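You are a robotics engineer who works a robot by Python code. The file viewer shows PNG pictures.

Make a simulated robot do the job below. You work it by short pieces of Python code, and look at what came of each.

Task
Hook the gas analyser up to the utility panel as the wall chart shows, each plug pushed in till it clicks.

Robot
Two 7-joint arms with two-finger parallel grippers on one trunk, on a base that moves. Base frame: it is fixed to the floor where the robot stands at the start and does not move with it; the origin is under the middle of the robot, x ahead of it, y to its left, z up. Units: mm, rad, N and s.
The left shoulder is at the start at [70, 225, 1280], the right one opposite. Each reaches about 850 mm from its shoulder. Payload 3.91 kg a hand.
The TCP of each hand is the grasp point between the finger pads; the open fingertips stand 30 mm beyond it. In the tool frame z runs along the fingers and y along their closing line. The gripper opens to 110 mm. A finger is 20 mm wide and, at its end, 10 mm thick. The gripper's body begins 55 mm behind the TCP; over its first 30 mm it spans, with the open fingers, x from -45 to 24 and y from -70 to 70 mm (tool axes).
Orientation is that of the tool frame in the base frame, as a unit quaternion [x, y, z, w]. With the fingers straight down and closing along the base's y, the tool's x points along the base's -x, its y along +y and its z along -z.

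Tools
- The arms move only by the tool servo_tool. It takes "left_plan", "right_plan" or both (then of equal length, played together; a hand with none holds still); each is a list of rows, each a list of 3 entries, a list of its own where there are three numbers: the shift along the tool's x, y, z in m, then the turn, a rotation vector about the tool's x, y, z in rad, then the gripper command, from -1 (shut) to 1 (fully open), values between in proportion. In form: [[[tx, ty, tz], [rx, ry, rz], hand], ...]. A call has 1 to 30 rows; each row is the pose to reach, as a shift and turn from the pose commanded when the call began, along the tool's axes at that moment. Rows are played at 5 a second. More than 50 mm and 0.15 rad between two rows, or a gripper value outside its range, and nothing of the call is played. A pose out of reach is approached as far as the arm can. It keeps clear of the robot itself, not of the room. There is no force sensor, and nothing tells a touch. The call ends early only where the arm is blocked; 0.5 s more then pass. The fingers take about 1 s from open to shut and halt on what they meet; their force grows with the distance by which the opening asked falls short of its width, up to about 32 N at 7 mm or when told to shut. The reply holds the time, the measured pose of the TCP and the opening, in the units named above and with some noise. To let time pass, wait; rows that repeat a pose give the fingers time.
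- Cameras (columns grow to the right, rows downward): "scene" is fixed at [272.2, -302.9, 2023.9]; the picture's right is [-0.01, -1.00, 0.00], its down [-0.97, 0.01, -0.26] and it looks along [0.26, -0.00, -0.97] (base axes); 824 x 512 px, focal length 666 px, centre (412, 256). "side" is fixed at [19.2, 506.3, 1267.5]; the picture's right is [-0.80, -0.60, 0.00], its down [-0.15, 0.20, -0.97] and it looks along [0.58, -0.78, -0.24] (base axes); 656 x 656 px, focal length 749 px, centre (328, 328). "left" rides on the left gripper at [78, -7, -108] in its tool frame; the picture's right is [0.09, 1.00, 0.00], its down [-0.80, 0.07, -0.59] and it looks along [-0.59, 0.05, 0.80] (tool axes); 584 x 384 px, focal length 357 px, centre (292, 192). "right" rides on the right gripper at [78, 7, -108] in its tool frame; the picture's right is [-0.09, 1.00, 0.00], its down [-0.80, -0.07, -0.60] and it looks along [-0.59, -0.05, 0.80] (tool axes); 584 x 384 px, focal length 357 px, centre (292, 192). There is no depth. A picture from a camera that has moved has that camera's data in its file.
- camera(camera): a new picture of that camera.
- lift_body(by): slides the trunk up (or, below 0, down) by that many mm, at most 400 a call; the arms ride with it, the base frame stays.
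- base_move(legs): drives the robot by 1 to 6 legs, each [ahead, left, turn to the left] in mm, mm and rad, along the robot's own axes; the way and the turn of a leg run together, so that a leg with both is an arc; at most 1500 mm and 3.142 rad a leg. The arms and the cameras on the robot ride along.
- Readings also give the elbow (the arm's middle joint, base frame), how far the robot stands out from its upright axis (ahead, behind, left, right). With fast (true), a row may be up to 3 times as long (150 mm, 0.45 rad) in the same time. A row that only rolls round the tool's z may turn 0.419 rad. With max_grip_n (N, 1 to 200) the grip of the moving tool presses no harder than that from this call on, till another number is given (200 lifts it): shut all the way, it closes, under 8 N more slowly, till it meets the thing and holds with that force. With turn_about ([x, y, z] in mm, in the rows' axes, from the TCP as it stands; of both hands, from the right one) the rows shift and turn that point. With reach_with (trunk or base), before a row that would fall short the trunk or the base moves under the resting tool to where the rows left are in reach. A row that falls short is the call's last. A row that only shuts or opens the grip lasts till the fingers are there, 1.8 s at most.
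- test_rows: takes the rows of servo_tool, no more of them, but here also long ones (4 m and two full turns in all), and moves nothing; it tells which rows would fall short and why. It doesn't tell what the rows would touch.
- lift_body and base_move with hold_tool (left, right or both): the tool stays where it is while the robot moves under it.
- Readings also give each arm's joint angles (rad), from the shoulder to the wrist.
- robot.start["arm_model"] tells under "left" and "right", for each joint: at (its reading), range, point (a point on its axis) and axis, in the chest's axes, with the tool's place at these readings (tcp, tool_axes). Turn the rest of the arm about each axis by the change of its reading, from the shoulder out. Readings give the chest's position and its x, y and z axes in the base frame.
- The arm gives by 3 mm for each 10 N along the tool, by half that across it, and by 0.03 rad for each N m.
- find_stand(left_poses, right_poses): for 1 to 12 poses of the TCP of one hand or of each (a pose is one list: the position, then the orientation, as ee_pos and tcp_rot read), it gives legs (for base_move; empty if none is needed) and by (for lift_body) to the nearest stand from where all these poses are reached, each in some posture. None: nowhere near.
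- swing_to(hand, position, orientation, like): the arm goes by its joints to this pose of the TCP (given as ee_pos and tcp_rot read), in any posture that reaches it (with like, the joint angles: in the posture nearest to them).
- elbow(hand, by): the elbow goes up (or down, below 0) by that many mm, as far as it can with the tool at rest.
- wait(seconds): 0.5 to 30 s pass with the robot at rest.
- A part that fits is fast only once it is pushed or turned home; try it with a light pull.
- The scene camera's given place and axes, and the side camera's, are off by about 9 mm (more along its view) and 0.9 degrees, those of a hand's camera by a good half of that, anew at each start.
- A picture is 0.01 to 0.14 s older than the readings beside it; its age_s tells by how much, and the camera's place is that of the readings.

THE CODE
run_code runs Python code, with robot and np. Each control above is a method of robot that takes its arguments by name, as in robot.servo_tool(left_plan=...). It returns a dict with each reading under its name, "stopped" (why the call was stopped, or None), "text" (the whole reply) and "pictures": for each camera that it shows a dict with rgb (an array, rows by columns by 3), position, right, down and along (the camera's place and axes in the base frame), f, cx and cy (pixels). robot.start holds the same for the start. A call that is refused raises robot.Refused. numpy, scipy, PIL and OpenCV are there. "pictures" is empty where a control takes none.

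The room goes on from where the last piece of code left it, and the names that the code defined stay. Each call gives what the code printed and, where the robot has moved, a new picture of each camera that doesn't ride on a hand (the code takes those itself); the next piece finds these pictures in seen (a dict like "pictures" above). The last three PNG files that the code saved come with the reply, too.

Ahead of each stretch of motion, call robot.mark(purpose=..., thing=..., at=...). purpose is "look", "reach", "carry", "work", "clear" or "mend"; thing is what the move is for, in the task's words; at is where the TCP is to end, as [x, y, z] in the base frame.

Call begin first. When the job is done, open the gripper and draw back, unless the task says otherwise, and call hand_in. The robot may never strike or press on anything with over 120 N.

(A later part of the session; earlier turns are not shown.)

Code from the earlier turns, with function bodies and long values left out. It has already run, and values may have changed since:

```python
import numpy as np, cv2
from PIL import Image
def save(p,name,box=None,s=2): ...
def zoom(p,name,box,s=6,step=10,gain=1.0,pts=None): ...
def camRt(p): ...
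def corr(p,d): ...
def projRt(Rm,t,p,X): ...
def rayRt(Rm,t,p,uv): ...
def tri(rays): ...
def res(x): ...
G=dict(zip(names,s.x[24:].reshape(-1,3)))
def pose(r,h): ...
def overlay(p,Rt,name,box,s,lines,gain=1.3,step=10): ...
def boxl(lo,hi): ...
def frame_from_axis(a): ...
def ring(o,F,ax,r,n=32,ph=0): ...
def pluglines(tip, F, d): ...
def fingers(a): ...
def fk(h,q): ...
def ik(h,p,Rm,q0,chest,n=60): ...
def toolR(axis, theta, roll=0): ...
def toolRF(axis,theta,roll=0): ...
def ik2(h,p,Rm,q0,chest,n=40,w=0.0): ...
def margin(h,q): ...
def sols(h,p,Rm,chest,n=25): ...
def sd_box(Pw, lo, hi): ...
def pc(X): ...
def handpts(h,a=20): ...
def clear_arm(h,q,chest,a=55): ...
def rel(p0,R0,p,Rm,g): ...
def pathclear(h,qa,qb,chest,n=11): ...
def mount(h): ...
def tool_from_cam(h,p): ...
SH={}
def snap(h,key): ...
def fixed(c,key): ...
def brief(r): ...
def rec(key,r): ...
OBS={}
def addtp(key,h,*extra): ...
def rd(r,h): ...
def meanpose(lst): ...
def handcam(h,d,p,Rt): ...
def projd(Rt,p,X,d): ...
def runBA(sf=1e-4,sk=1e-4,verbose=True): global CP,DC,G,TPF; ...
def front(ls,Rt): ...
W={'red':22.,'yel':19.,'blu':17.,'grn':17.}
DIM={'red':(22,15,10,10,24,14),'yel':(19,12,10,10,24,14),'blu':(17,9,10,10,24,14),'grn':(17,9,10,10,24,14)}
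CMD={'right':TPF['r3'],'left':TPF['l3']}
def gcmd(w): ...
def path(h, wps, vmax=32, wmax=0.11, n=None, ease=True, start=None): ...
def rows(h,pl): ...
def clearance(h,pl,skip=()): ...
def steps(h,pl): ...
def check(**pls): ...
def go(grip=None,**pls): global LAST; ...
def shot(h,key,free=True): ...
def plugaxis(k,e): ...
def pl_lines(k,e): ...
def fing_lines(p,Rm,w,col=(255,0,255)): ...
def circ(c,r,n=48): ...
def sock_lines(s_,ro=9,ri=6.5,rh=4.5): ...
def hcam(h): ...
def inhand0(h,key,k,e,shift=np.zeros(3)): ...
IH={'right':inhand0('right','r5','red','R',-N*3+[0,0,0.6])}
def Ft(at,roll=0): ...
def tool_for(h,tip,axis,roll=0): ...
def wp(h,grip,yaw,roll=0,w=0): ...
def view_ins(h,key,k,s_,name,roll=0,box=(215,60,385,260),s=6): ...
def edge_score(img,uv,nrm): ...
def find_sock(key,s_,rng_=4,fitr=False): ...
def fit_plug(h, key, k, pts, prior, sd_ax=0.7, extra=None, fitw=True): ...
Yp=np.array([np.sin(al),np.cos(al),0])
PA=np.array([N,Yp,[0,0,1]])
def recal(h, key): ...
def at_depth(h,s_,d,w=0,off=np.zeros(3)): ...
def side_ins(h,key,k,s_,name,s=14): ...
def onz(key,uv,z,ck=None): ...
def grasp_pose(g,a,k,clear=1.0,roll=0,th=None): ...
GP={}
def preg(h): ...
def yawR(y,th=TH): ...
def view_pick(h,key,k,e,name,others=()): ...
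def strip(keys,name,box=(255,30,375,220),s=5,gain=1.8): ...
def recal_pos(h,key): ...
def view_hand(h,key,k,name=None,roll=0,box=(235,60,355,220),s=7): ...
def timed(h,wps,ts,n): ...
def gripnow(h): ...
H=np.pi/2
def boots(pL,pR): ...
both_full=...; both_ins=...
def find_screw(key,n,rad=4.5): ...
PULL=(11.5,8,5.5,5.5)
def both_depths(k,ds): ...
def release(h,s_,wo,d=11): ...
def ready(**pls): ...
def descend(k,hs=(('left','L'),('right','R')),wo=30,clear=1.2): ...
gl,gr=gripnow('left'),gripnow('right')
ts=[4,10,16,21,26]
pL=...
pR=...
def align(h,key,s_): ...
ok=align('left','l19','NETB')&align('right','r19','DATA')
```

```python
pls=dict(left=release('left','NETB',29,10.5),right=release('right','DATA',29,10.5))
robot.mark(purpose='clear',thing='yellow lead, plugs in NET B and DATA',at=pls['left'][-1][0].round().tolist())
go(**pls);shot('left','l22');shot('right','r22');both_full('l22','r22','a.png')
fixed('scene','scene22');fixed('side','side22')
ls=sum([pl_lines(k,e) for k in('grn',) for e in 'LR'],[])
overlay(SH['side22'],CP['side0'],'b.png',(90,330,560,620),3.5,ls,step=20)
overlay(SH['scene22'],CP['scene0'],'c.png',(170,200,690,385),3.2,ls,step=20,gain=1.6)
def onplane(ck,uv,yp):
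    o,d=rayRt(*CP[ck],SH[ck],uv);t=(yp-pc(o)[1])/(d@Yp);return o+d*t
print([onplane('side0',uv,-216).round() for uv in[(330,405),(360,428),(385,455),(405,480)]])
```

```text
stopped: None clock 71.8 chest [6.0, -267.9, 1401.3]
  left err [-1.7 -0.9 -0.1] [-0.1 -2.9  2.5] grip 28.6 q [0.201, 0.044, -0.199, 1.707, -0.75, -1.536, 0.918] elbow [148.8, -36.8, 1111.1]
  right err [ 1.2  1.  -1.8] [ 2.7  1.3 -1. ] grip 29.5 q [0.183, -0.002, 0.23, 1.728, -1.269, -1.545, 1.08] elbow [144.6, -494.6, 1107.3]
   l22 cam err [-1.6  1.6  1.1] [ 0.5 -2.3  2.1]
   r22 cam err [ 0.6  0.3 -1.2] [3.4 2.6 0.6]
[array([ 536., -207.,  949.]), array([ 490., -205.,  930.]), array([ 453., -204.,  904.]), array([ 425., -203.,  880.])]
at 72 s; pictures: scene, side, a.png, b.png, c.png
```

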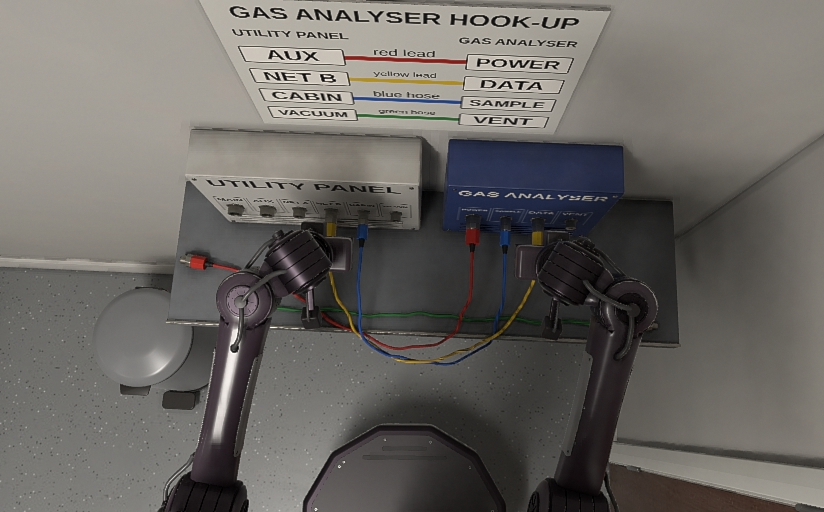

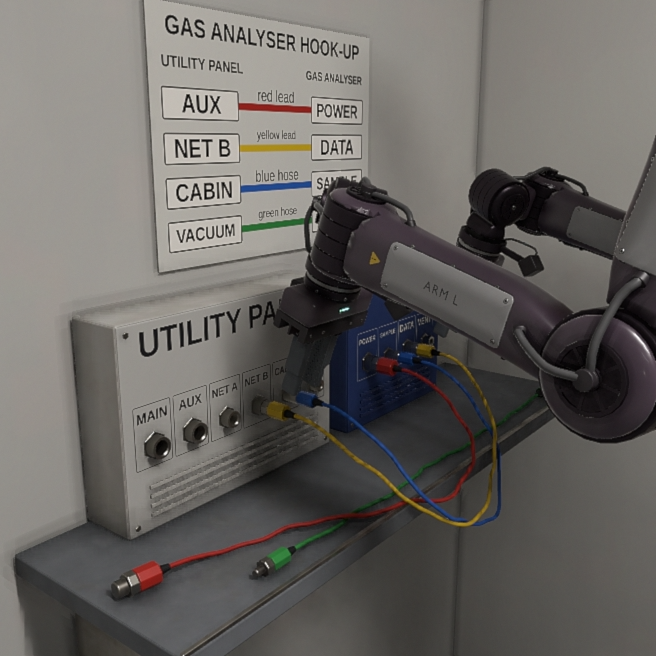

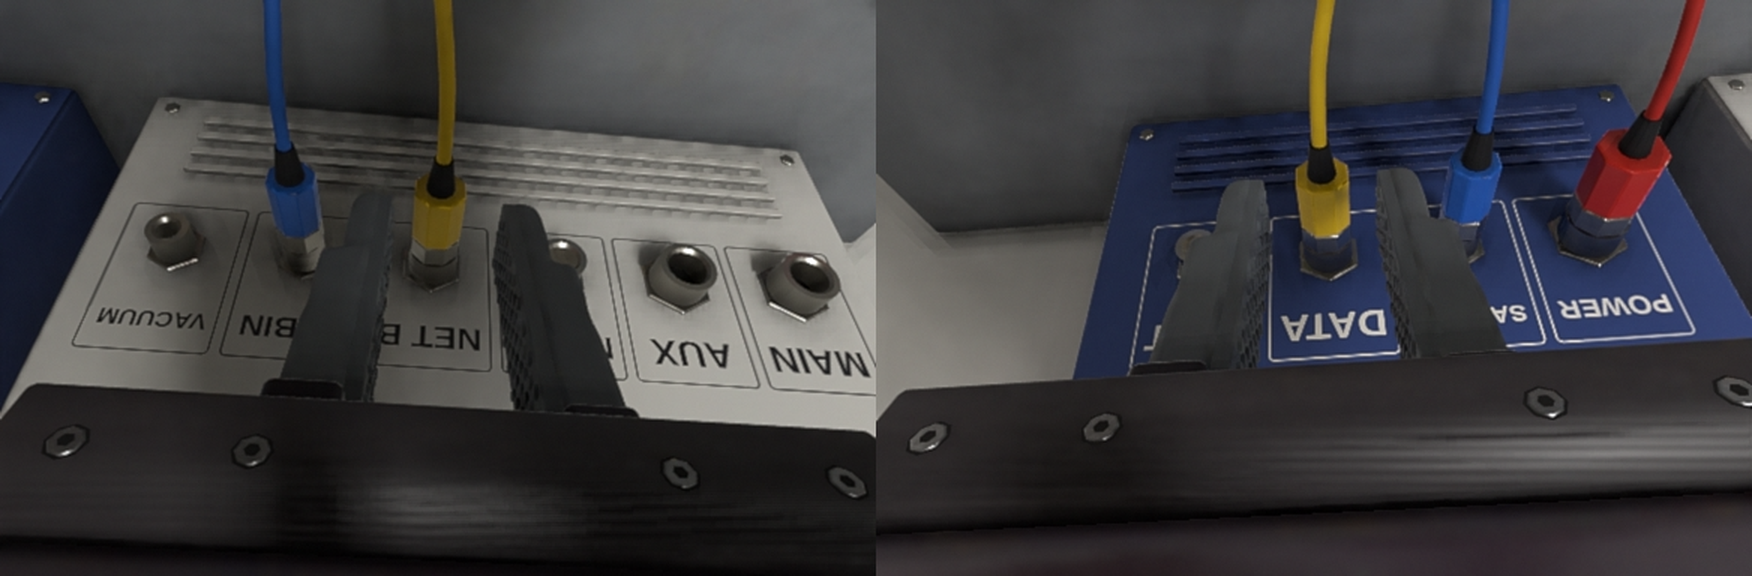

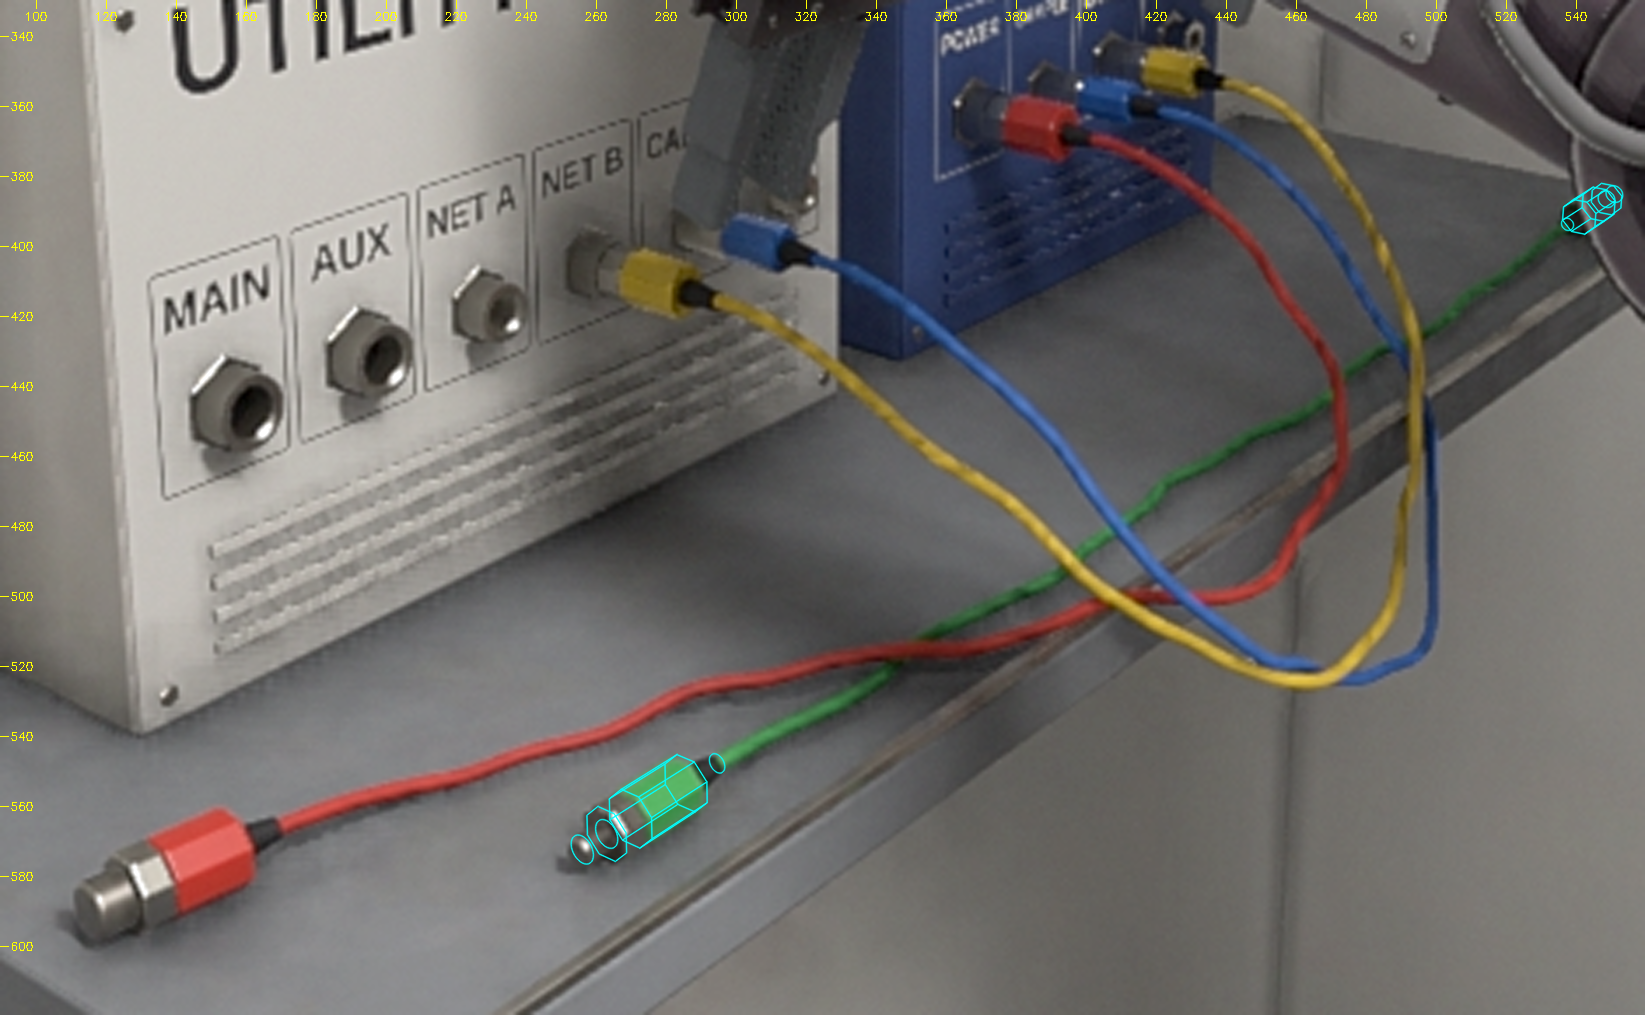

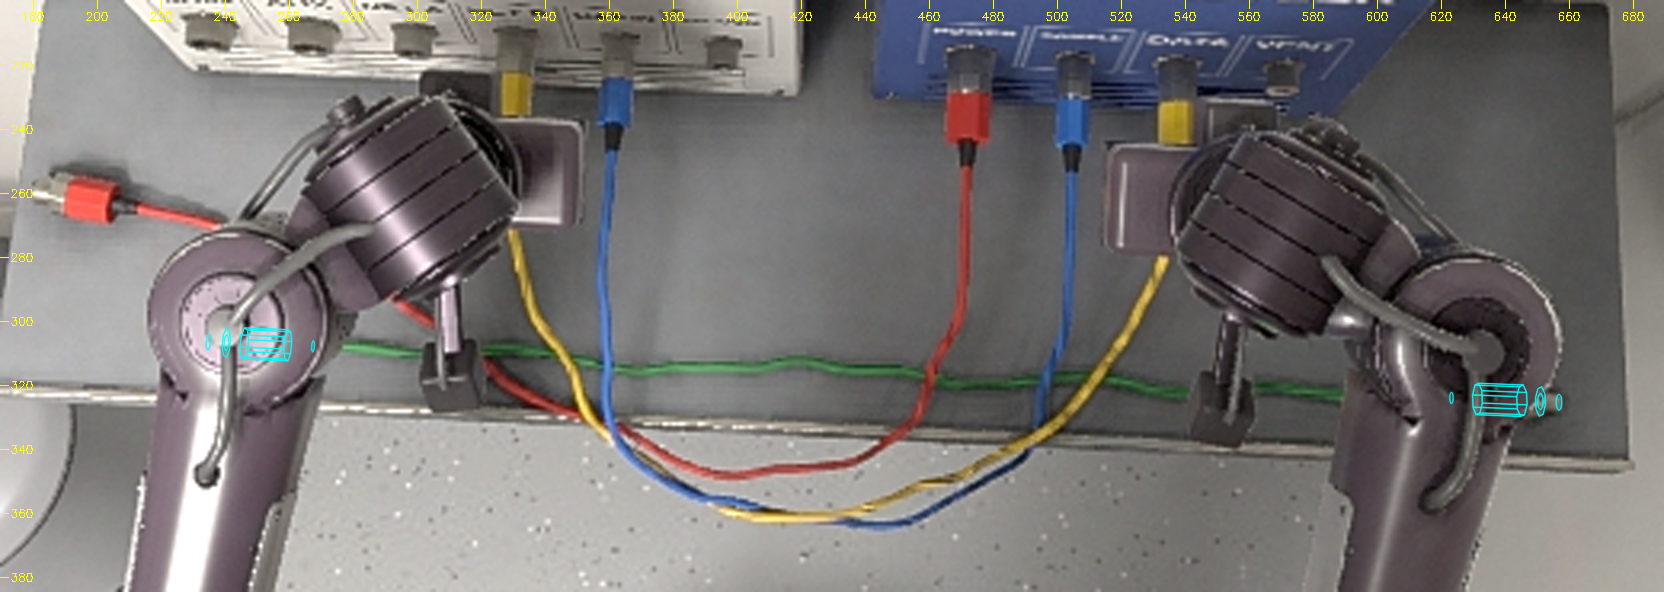

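```python
for h,e in(('left','L'),('right','R')):
    g,a=plugaxis('grn',e);p,Rm=grasp_pose(g,a,'grn');GP[h]=(p,Rm,a);print(h,g,a,p)
ts=[8,15,20]
pL=timed('left',[(np.array([490,-90,1004.]),yawR(0.75),25),(preg('left')[0]+[1,-6,36],yawR(H-0.08),25),(*preg('left'),25)],ts,20)
pR=timed('right',[(np.array([472,-585,1004.]),yawR(-0.75),25),(preg('right')[0]+[2,9,36],yawR(-H+0.08),25),(*preg('right'),25)],ts,20)
if ready(left=pL,right=pR):
    robot.mark(purpose='reach',thing='green hose, both plugs',at=GP['left'][0].round().tolist())
    go(left=pL,right=pR);shot('left','l23');shot('right','r23')
    view_pick('left','l23','grn','L','a.png');view_pick('right','r23','grn','R','b.png');both_full('l23','r23','c.png')
```

```text
left [460.51 -11.47 858.1 ] [0.03 1.   0.  ] [460.21 -20.38 882.61]
right [ 435.27 -685.3   858.1 ] [-0.03 -1.    0.  ] [ 435.55 -676.38  882.61]
left 20 (np.float64(13.7), 0.132) {}
right 20 (np.float64(16.4), 0.132) {}
every row is in reach
stopped: None clock 76.2 chest [4.8, -268.0, 1400.3]
  left err [-0.3 -0.9  0.4] [-3.7  0.2 -7.9] grip 24.7 q [0.112, 0.305, -0.41, 1.593, -0.023, -1.693, 1.927] elbow [120.2, 38.7, 1115.5]
  right err [-0.1  0.7 -0.3] [-0.8 -2.1  3.7] grip 25.2 q [-0.038, 0.347, 0.099, 1.599, -0.433, -1.569, 1.953] elbow [80.6, -595.0, 1119.2]
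   l23 cam err [-0.4  1.1  0.8] [-1.7  2.3 -5.3]
   r23 cam err [ 0.1 -0.5  0.7] [-1.3 -2.6  2. ]
at 76 s; pictures: scene, side, a.png, b.png, c.png
```

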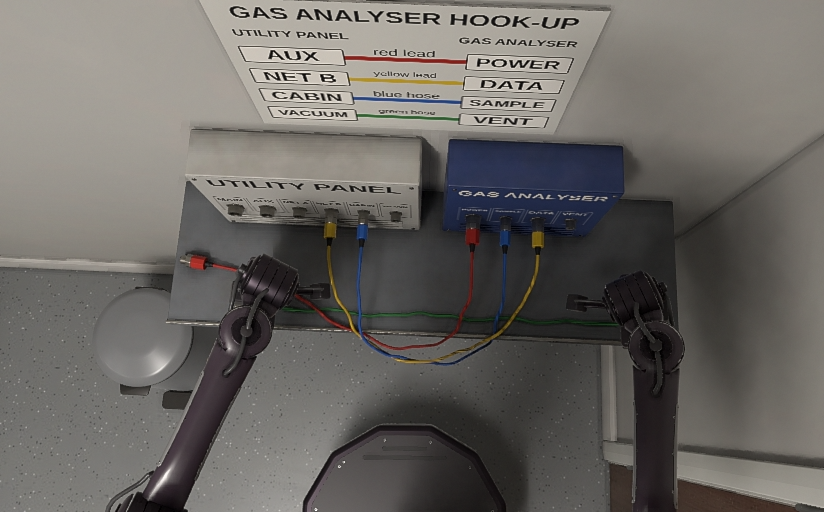

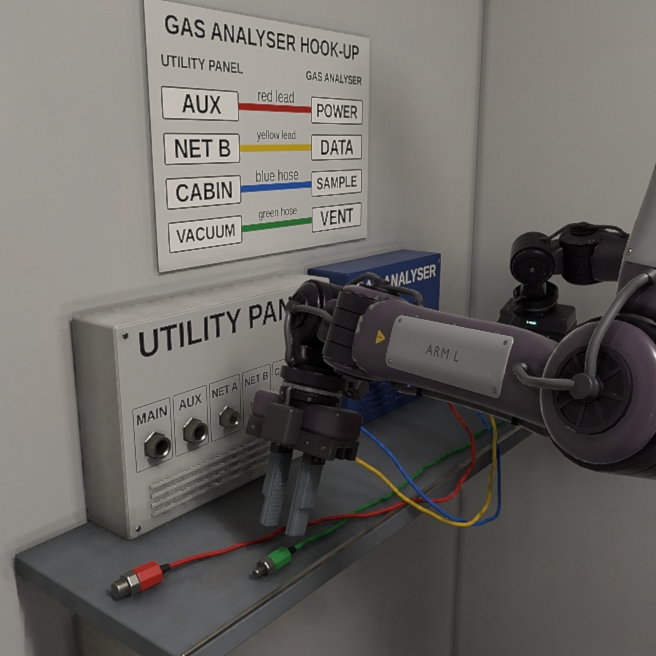

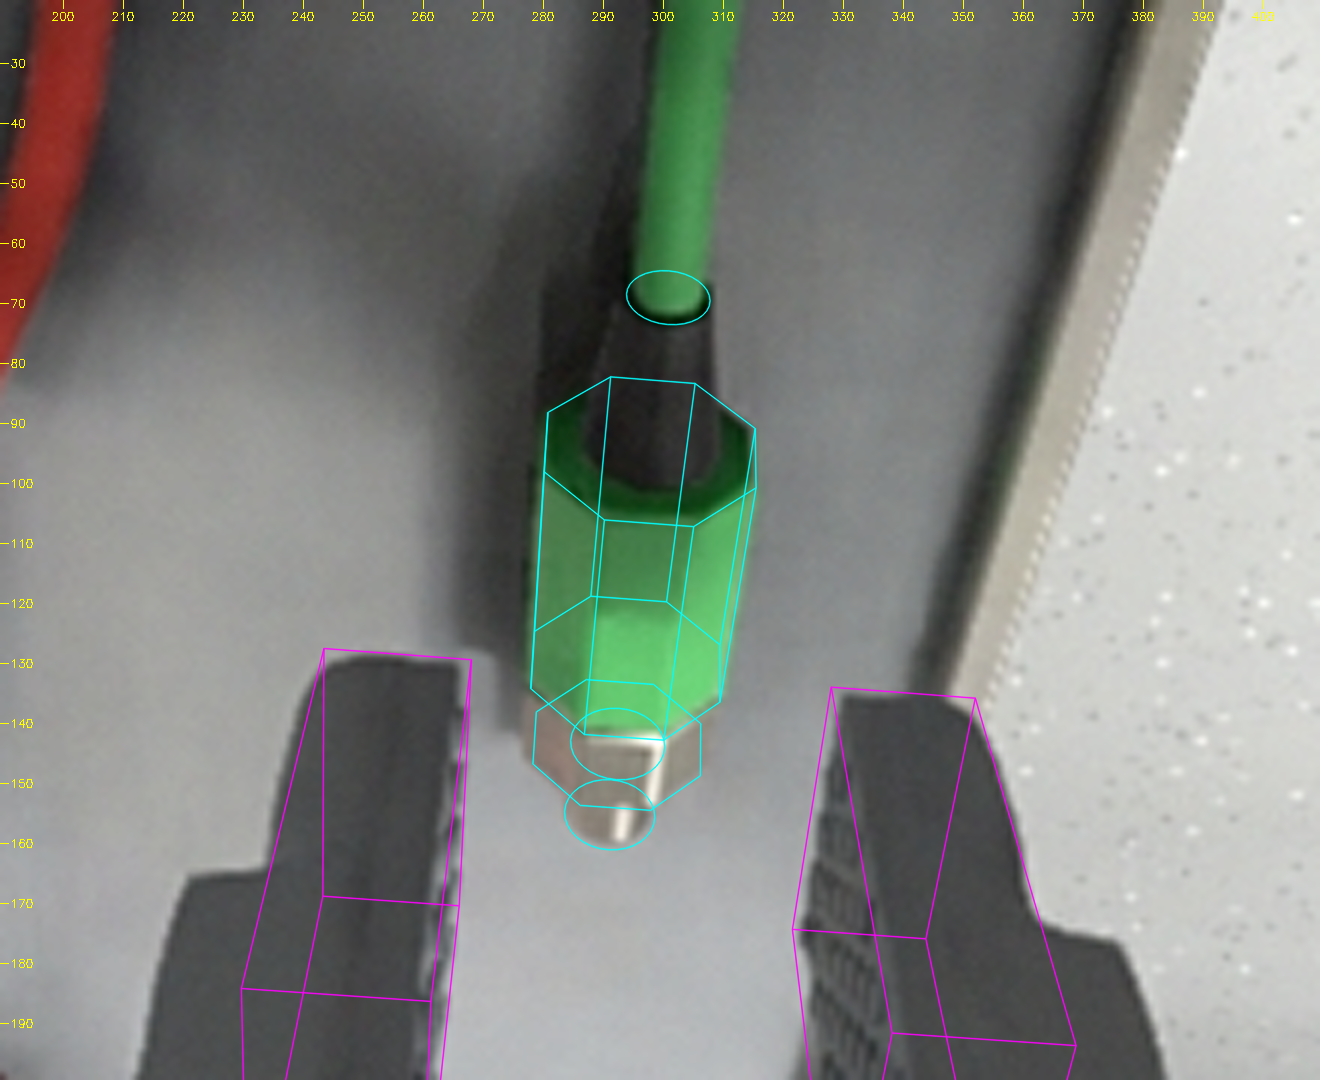

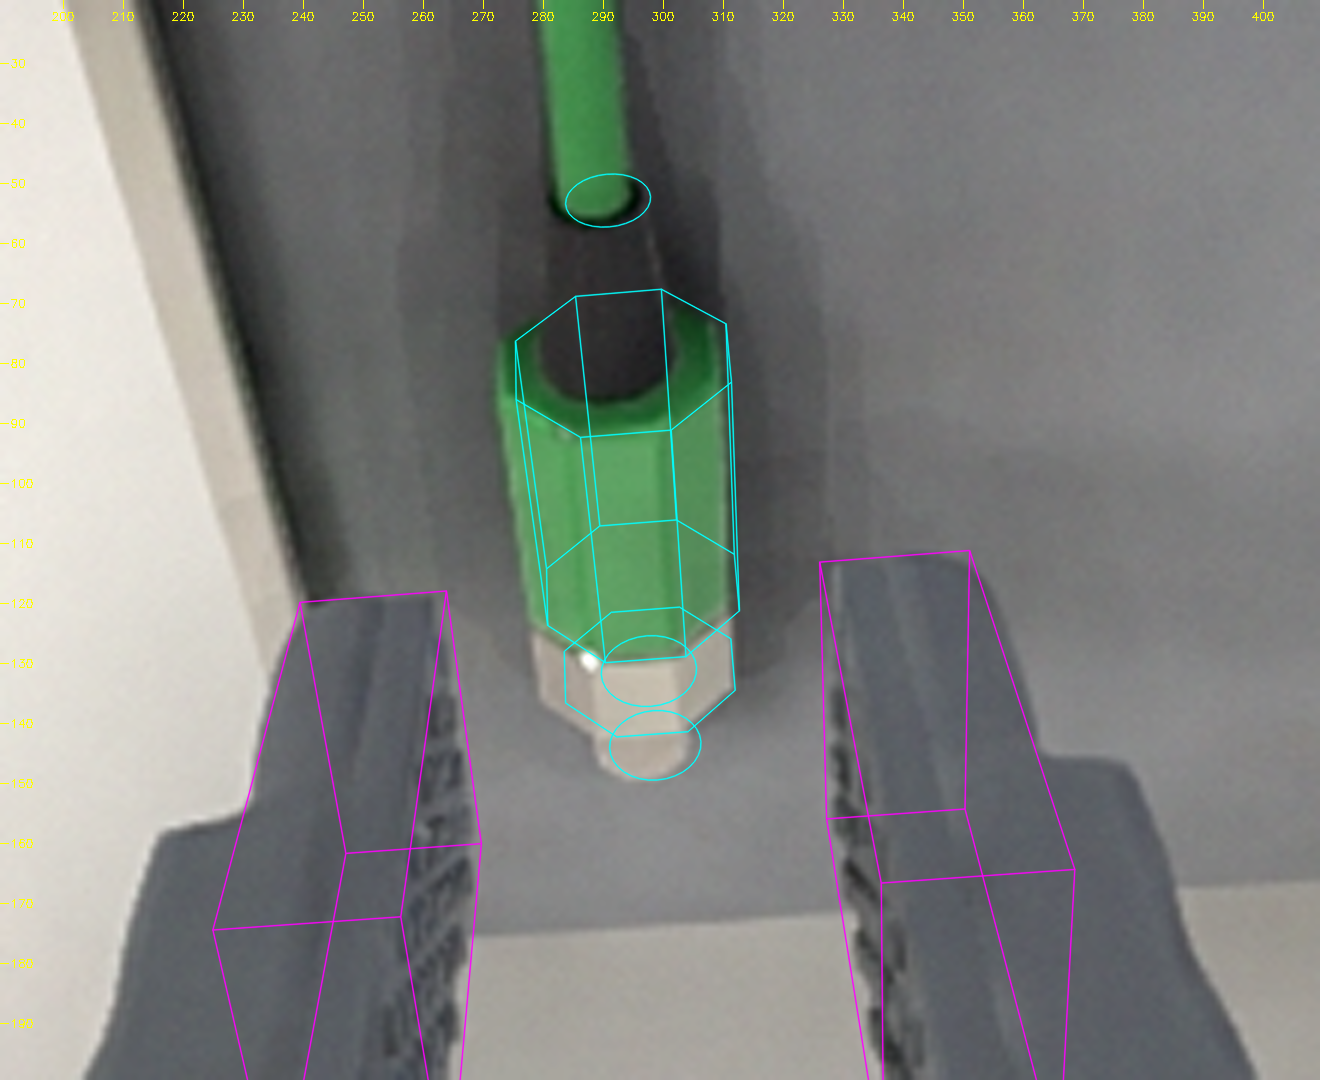

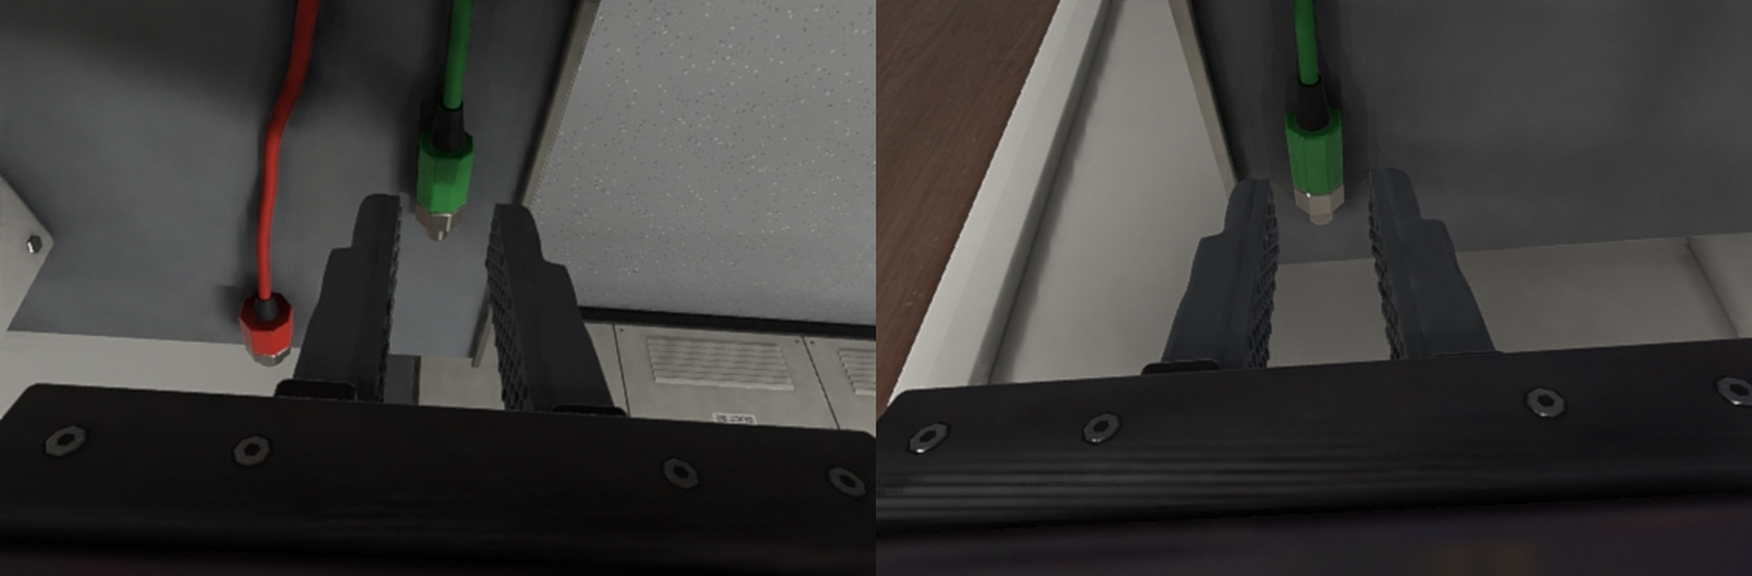

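```python
OBS['l23']={'grnL':(301.2,68.0),'grnLt':(291.2,154.6)}
OBS['r23']={'grnR':(288.4,52.0),'grnRt':(296.3,143.7)}
runBA(verbose=False)
for n in('grnL','grnLt','grnR','grnRt'):print(n,G[n],pc(G[n]))
print('lip',pc(onz('l23',(354,110),855)),pc(onz('r23',(230,90),855)))
recal_pos('left','l23');recal_pos('right','r23')
pls=descend('grn',wo=25,clear=1.1)
robot.mark(purpose='reach',thing='green hose, both plugs',at=GP['left'][0].round().tolist())
go(**pls);shot('left','l24');shot('right','r24')
IH['left']=inhand0('left','l24','grn','L');IH['right']=inhand0('right','r24','grn','R');print(IH)
Image.fromarray(np.hstack([view_hand('left','l24','grn'),view_hand('right','r24','grn')])).save('a.png')
```

```text
cost 73.40889280495772
scene [4.48 2.25 8.41] [-1.13 -0.92 -0.74] [0. 0.]
side [-0.85  2.63  0.25] [0.34 0.67 0.33] [ 0. -0.]
left [-1.43 -2.29  5.07] [ 0.11 -0.21  0.2 ] [ 0. -0.]
right [-2.84  3.75  7.24] [ 0.06  0.29 -0.22] [-0. -0.]
grnL [459.58 -37.75 857.97] [-156.79  -49.85  857.97]
grnLt [461.6   20.7  857.88] [-156.94    8.65  857.88]
grnR [ 435.93 -658.98  857.99] [-157.41 -671.52  857.99]
grnRt [ 433.89 -717.5   857.98] [-157.28 -730.08  857.98]
lip [-185.33  -25.71  855.  ] [-186.83 -691.62  855.  ]
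recal left [-0.13  0.11  0.39]
recal right [ 0.75 -0.06  0.15]
left [460.18 -20.47 882.71] {'shelf': (1.1, 'f', 5), 'lip': (6.6, 'f', 5)}
right [ 435.32 -676.29  882.71] {'shelf': (1.1, 'f', 5), 'lip': (6.1, 'f', 4)}
stopped: None clock 78.9 chest [4.6, -268.2, 1400.3]
  left err [-1.2 -0.5 -0.2] [-0.8  3.8  5.1] grip 15.6 q [0.117, 0.304, -0.424, 1.491, -0.007, -1.597, 1.932] elbow [120.4, 38.6, 1115.6]
  right err [ 0.3  0.6 -0.8] [ 0.9  0.3 -4. ] grip 16.0 q [-0.028, 0.387, 0.04, 1.492, -0.389, -1.47, 1.969] elbow [84.7, -604.2, 1119.8]
   l24 cam err [-1.   0.1  0.1] [-1.2  3.6  3.6]
   r24 cam err [ 0.4  0.5 -0.6] [ 0.9  0.1 -3.5]
{'right': (array([-30.44,   0.  ,  36.91]), array([-0.94,  0.  ,  0.34])), 'left': (array([-30.22,   0.  ,  37.14]), array([-0.94,  0.  ,  0.34]))}
at 79 s; pictures: scene, side, a.png
```

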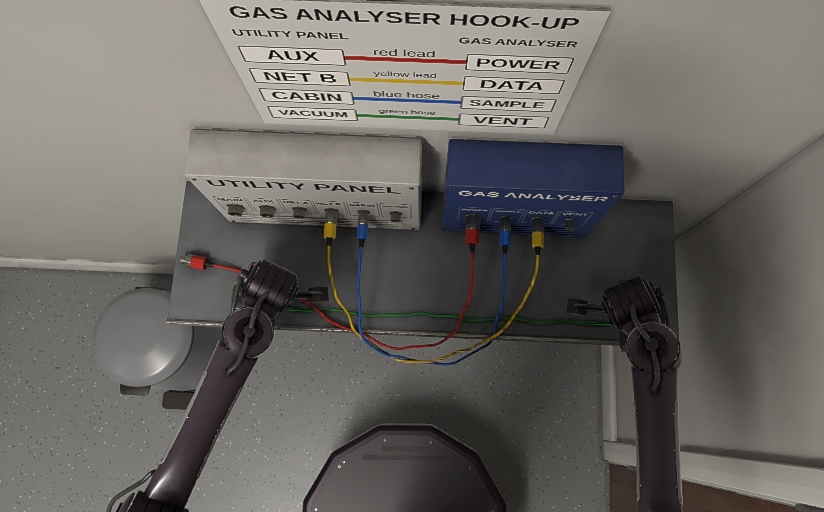

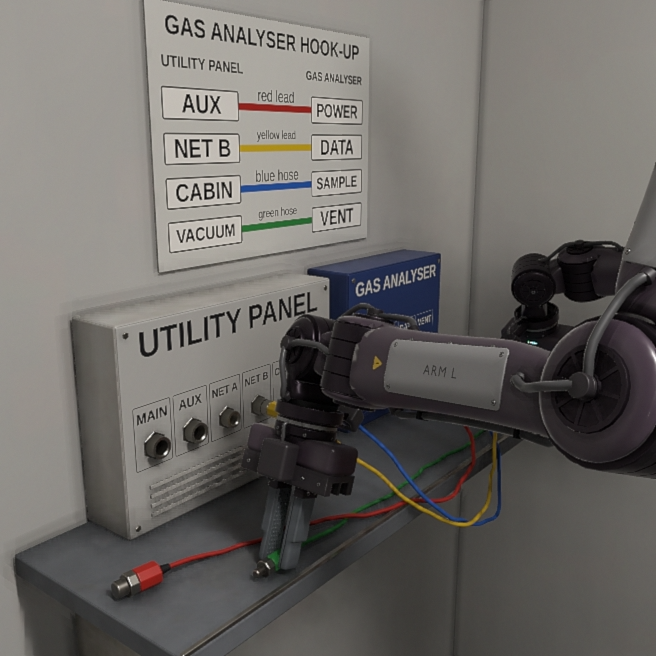

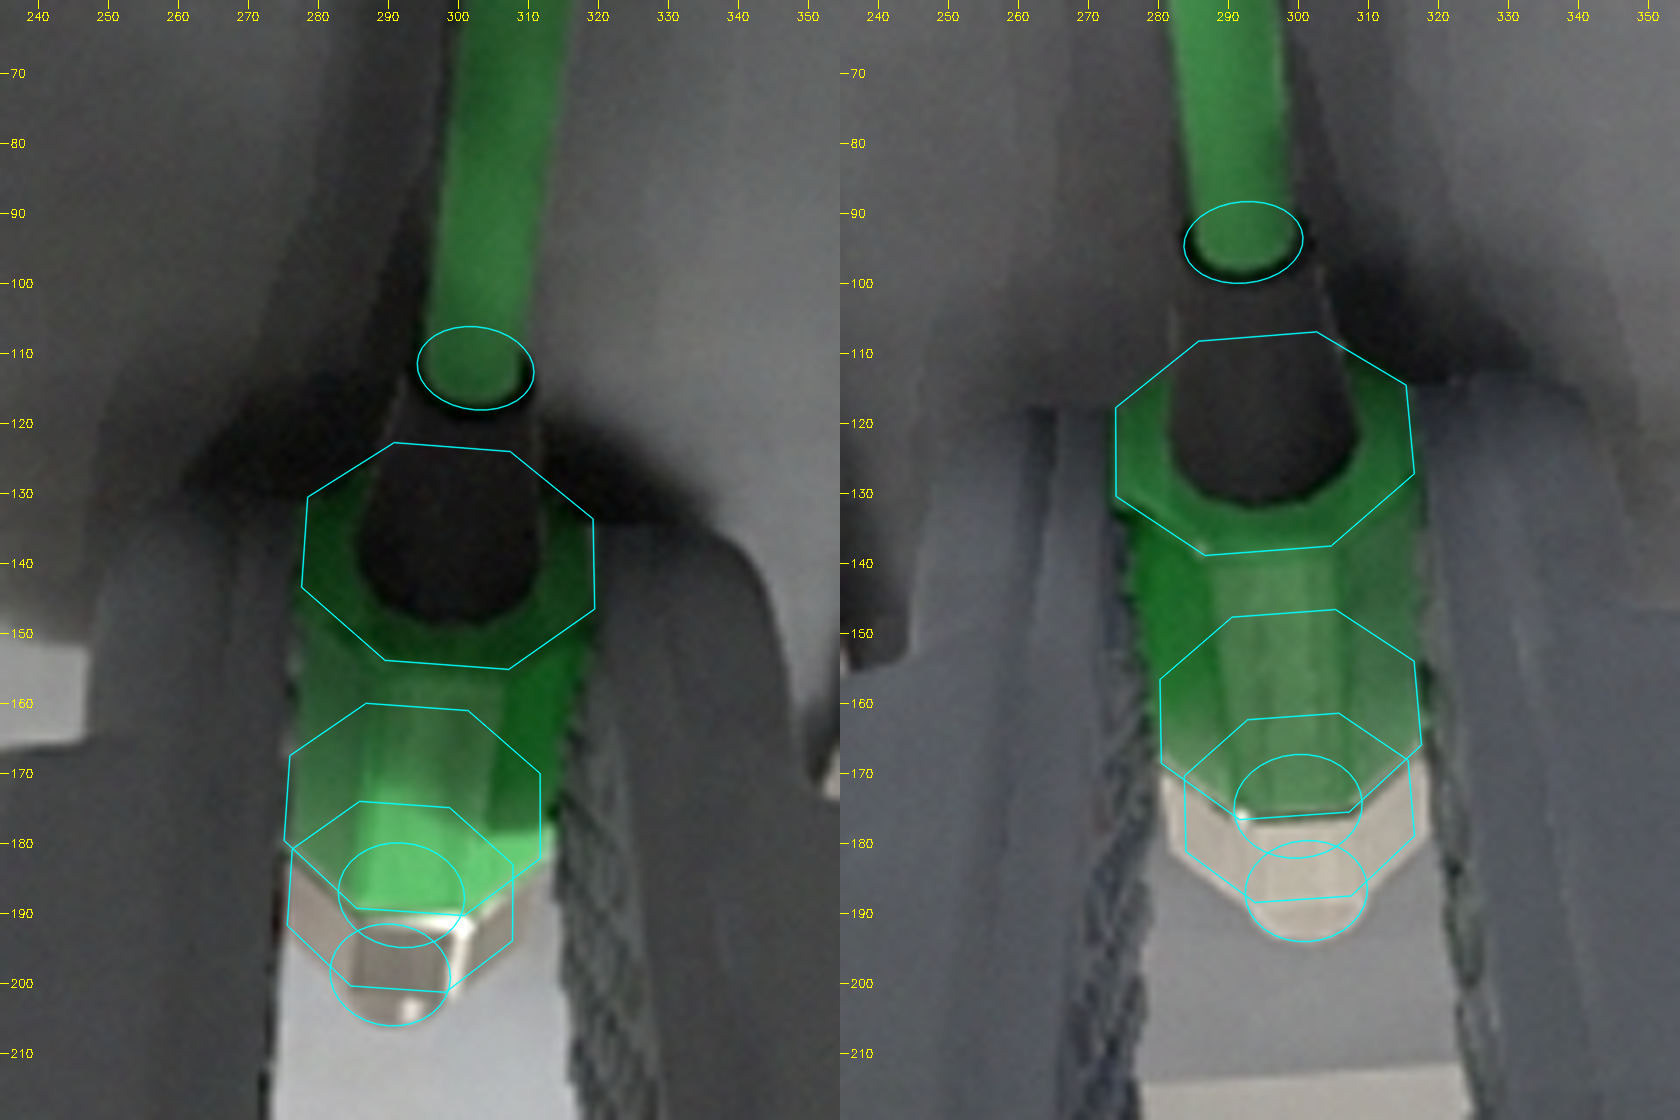

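```python
IH['left']=(IH['left'][0]+[-0.1,0.1,-0.2],IH['left'][1]);IH['right']=(IH['right'][0]+[-0.05,0.1,-0.1],IH['right'][1])
gl,gr=gripnow('left'),gripnow('right');ts=[4,9,14,20]
pL=timed('left',[wp('left',gl+[-3,-1,50],H-0.02),wp('left',[405,-15,940],1.35),wp('left',[352,-48,950],0.9),wp('left',[350,-145,975],0.35)],ts,20)
pR=timed('right',[wp('right',gr+[-3,1,50],-H+0.02),wp('right',[381,-678,940],-1.35),wp('right',[338,-643,950],-0.9),wp('right',[342,-578,975],-0.35)],ts,20)
print(boots(pL,pR))
if ready(left=pL,right=pR):
    robot.mark(purpose='carry',thing='green hose, plugs to VACUUM and VENT',at=at_depth('left','VACUUM',-20)[0].round().tolist())
    go(left=pL,right=pR);shot('left','l25');shot('right','r25');both_full('l25','r25','a.png')
    zoom(fixed('side','side25'),'b.png',(90,330,656,656),3,step=20,gain=1.3)
    zoom(fixed('scene','scene25'),'c.png',(170,200,690,480),3,step=20,gain=1.6)
```

```text
[622. 622. 621. 621. 620. 619. 617. 615. 613. 607. 597. 584. 570. 554. 535. 508. 478. 450. 428. 415.]
left 20 (np.float64(20.6), 0.114) {'shelf': (9.9, 'f', 0), 'lip': (12.0, 'f', 0)}
right 20 (np.float64(15.3), 0.114) {'shelf': (9.9, 'f', 0), 'lip': (11.5, 'f', 0)}
every row is in reach
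stopped: None clock 83.3 chest [2.1, -268.5, 1401.2]
  left err [-1.  -0.3 -0. ] [3.4 1.7 1.7] grip 15.6 q [-0.199, 0.454, -0.539, 2.224, -0.513, -1.611, 1.494] elbow [30.3, 80.4, 1128.7]
  right err [-0.5  1.   0.3] [ 2.2 -5.8 -2.6] grip 16.0 q [-0.436, -0.028, 0.469, 2.267, -1.213, -1.379, 1.222] elbow [-41.8, -491.9, 1120.3]
   l25 cam err [ 0.   0.7 -0.4] [ 2.3 -0.2  4.3]
   r25 cam err [-1.4  0.7  0.3] [ 1.3 -4.6 -1.5]
at 84 s; pictures: scene, side, a.png, b.png, c.png
```

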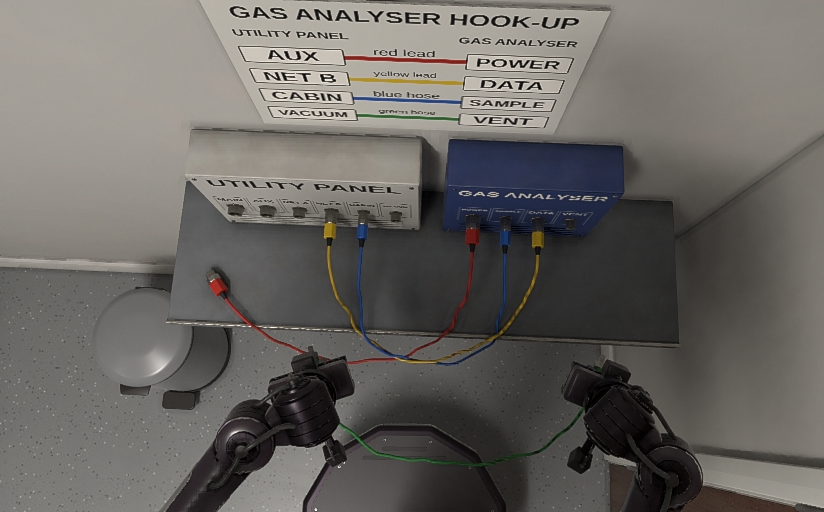

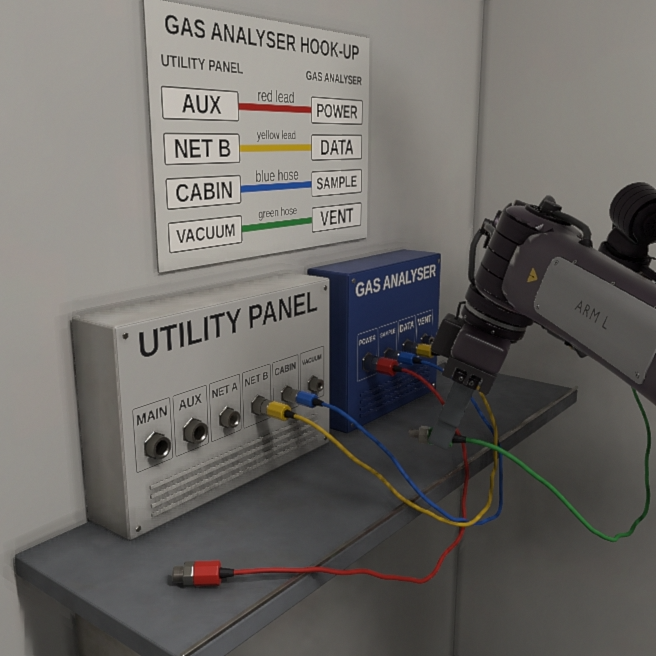

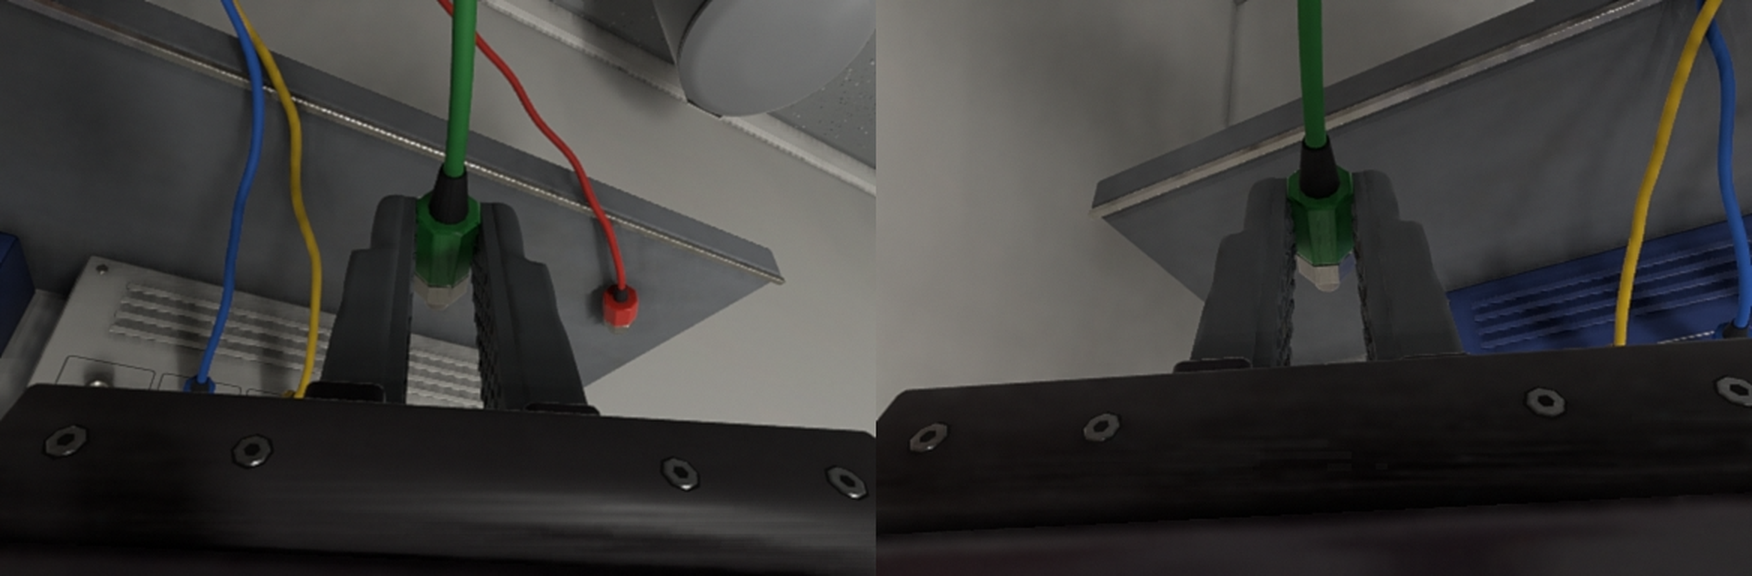

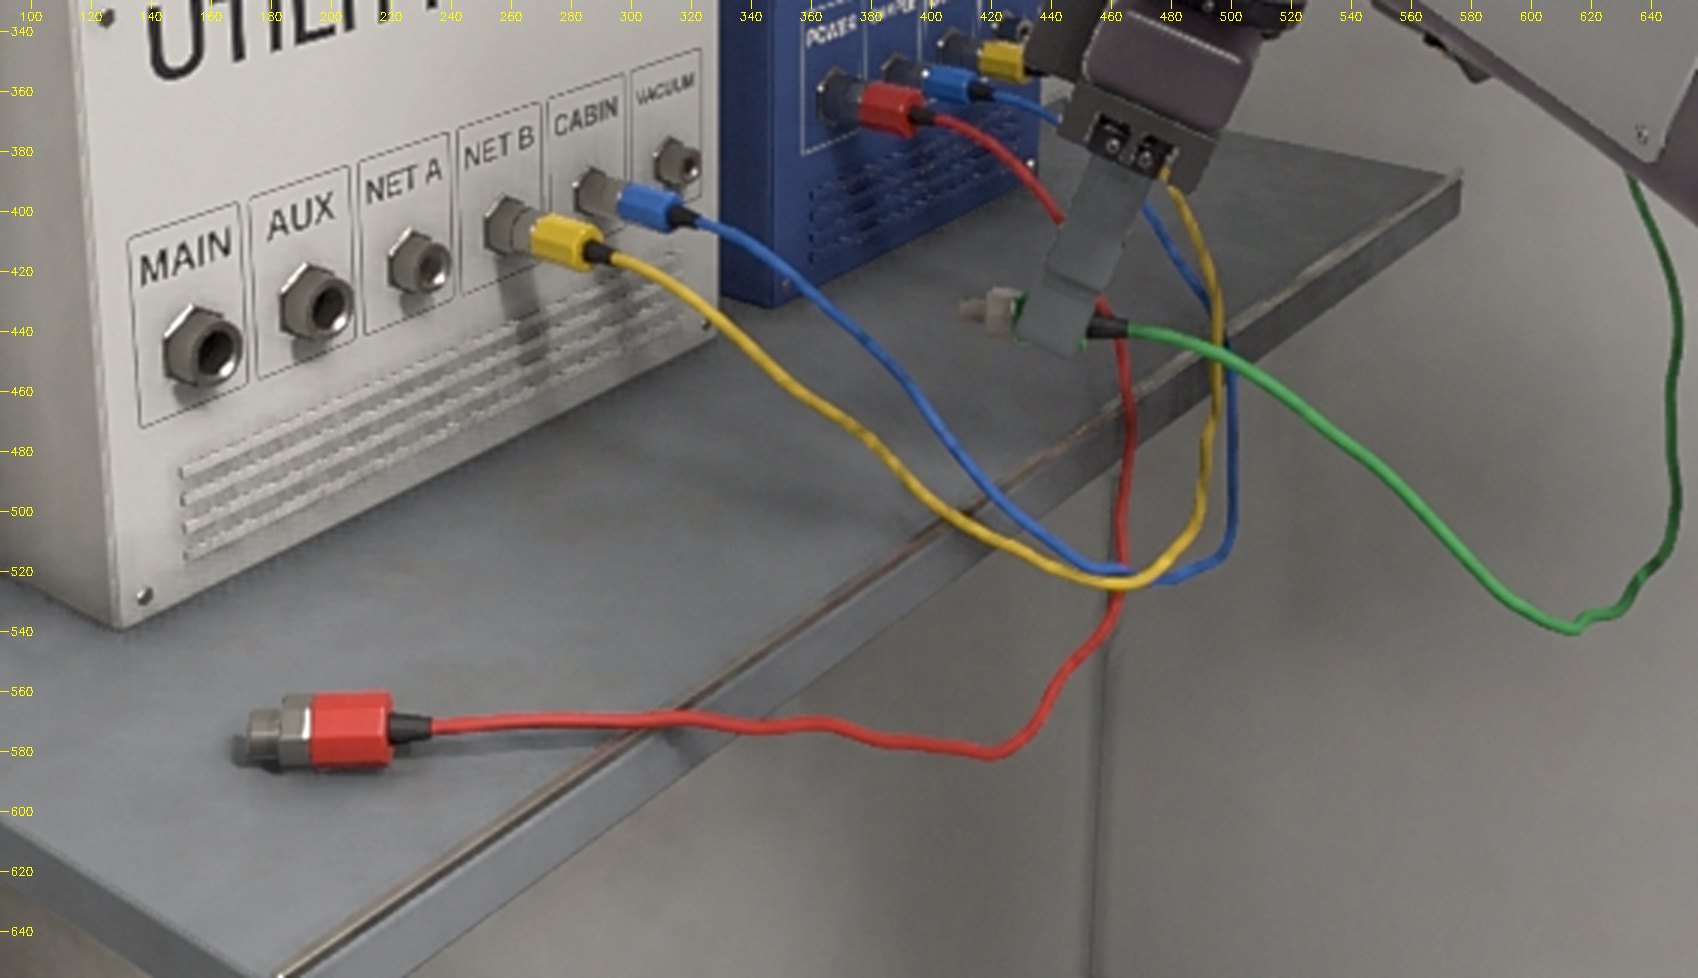

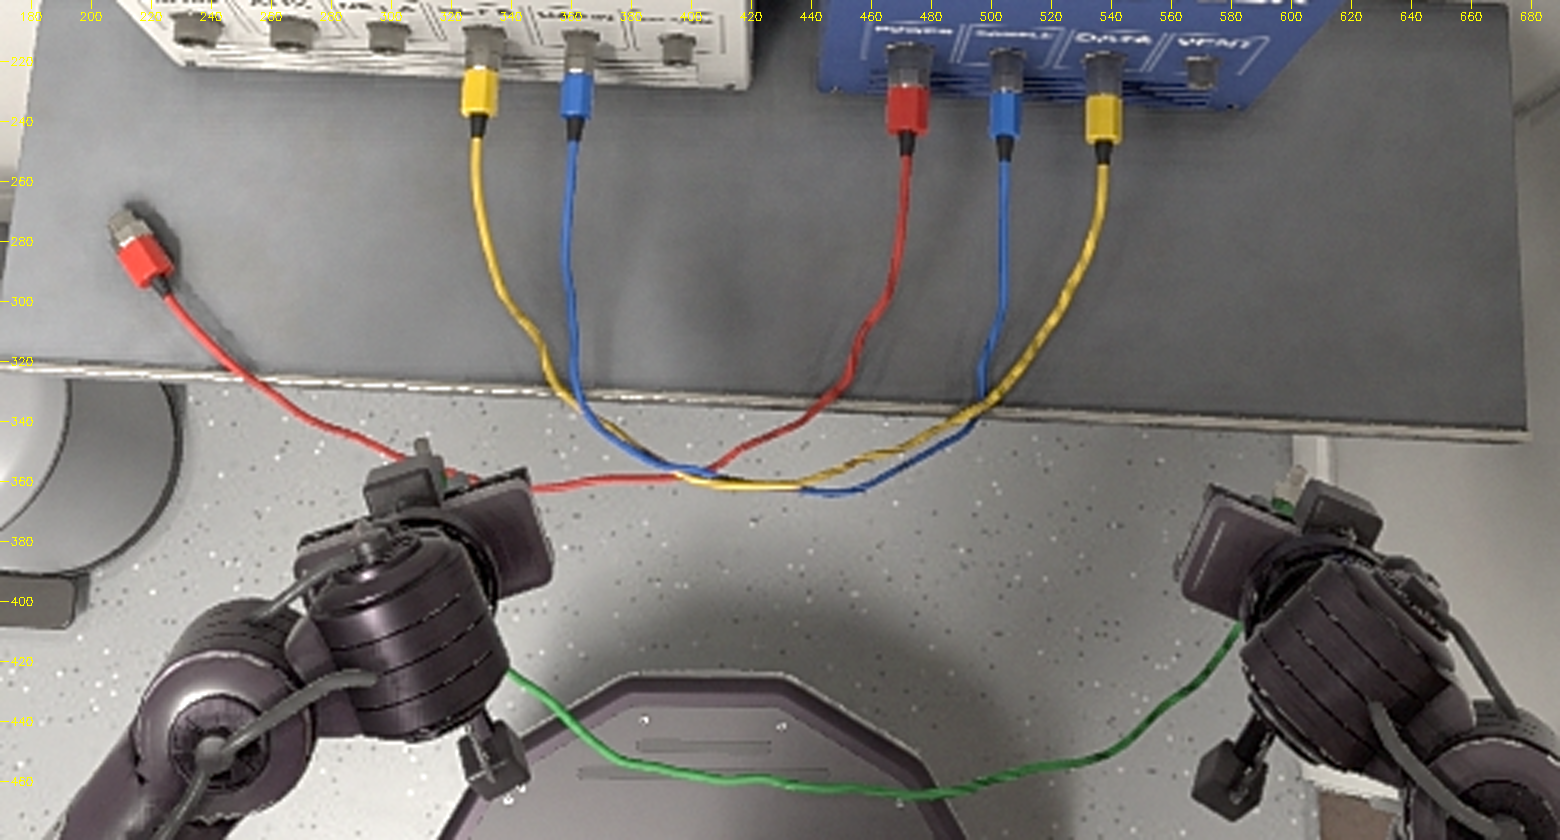

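```python
ts=[5,10,15]
pL=timed('left',[wp('left',[400,-232,972],0.1),wp('left',[482,-259,956],0.0),at_depth('left','VACUUM',-20)],ts,15)
pR=timed('right',[wp('right',[392,-555,972],-0.1),wp('right',[472,-551,956],0.0),at_depth('right','VENT',-20)],ts,15)
if ready(left=pL,right=pR):
    robot.mark(purpose='carry',thing='green hose, plugs to VACUUM and VENT',at=pL[-1][0].round().tolist())
    go(left=pL,right=pR);shot('left','l26');shot('right','r26')
    both_ins('l26','r26','grn','a.png');both_full('l26','r26','b.png');side_ins('left','l26','grn','VACUUM','c.png')
```

```text
left 15 (np.float64(24.3), 0.062) {}
right 15 (np.float64(18.0), 0.062) {}
every row is in reach
stopped: None clock 88.5 chest [5.8, -269.5, 1400.7]
  left err [-1.   0.5 -0.8] [-1.6 -0.6  0.2] grip 15.6 q [0.379, 0.075, -0.62, 1.463, -0.567, -1.405, 1.143] elbow [196.0, -30.4, 1128.2]
  right err [-0.4  0.7 -1.4] [ 2.6 -3.  -1.1] grip 16.0 q [0.099, 0.161, 0.206, 1.663, -0.969, -1.339, 0.834] elbow [122.3, -543.9, 1107.8]
   l26 cam err [-1.   0.2  0.3] [-2.  -1.   0.6]
   r26 cam err [-0.4  0.3 -0.3] [-0.2 -5.6 -0.7]
at 89 s; pictures: scene, side, a.png, b.png, c.png
```

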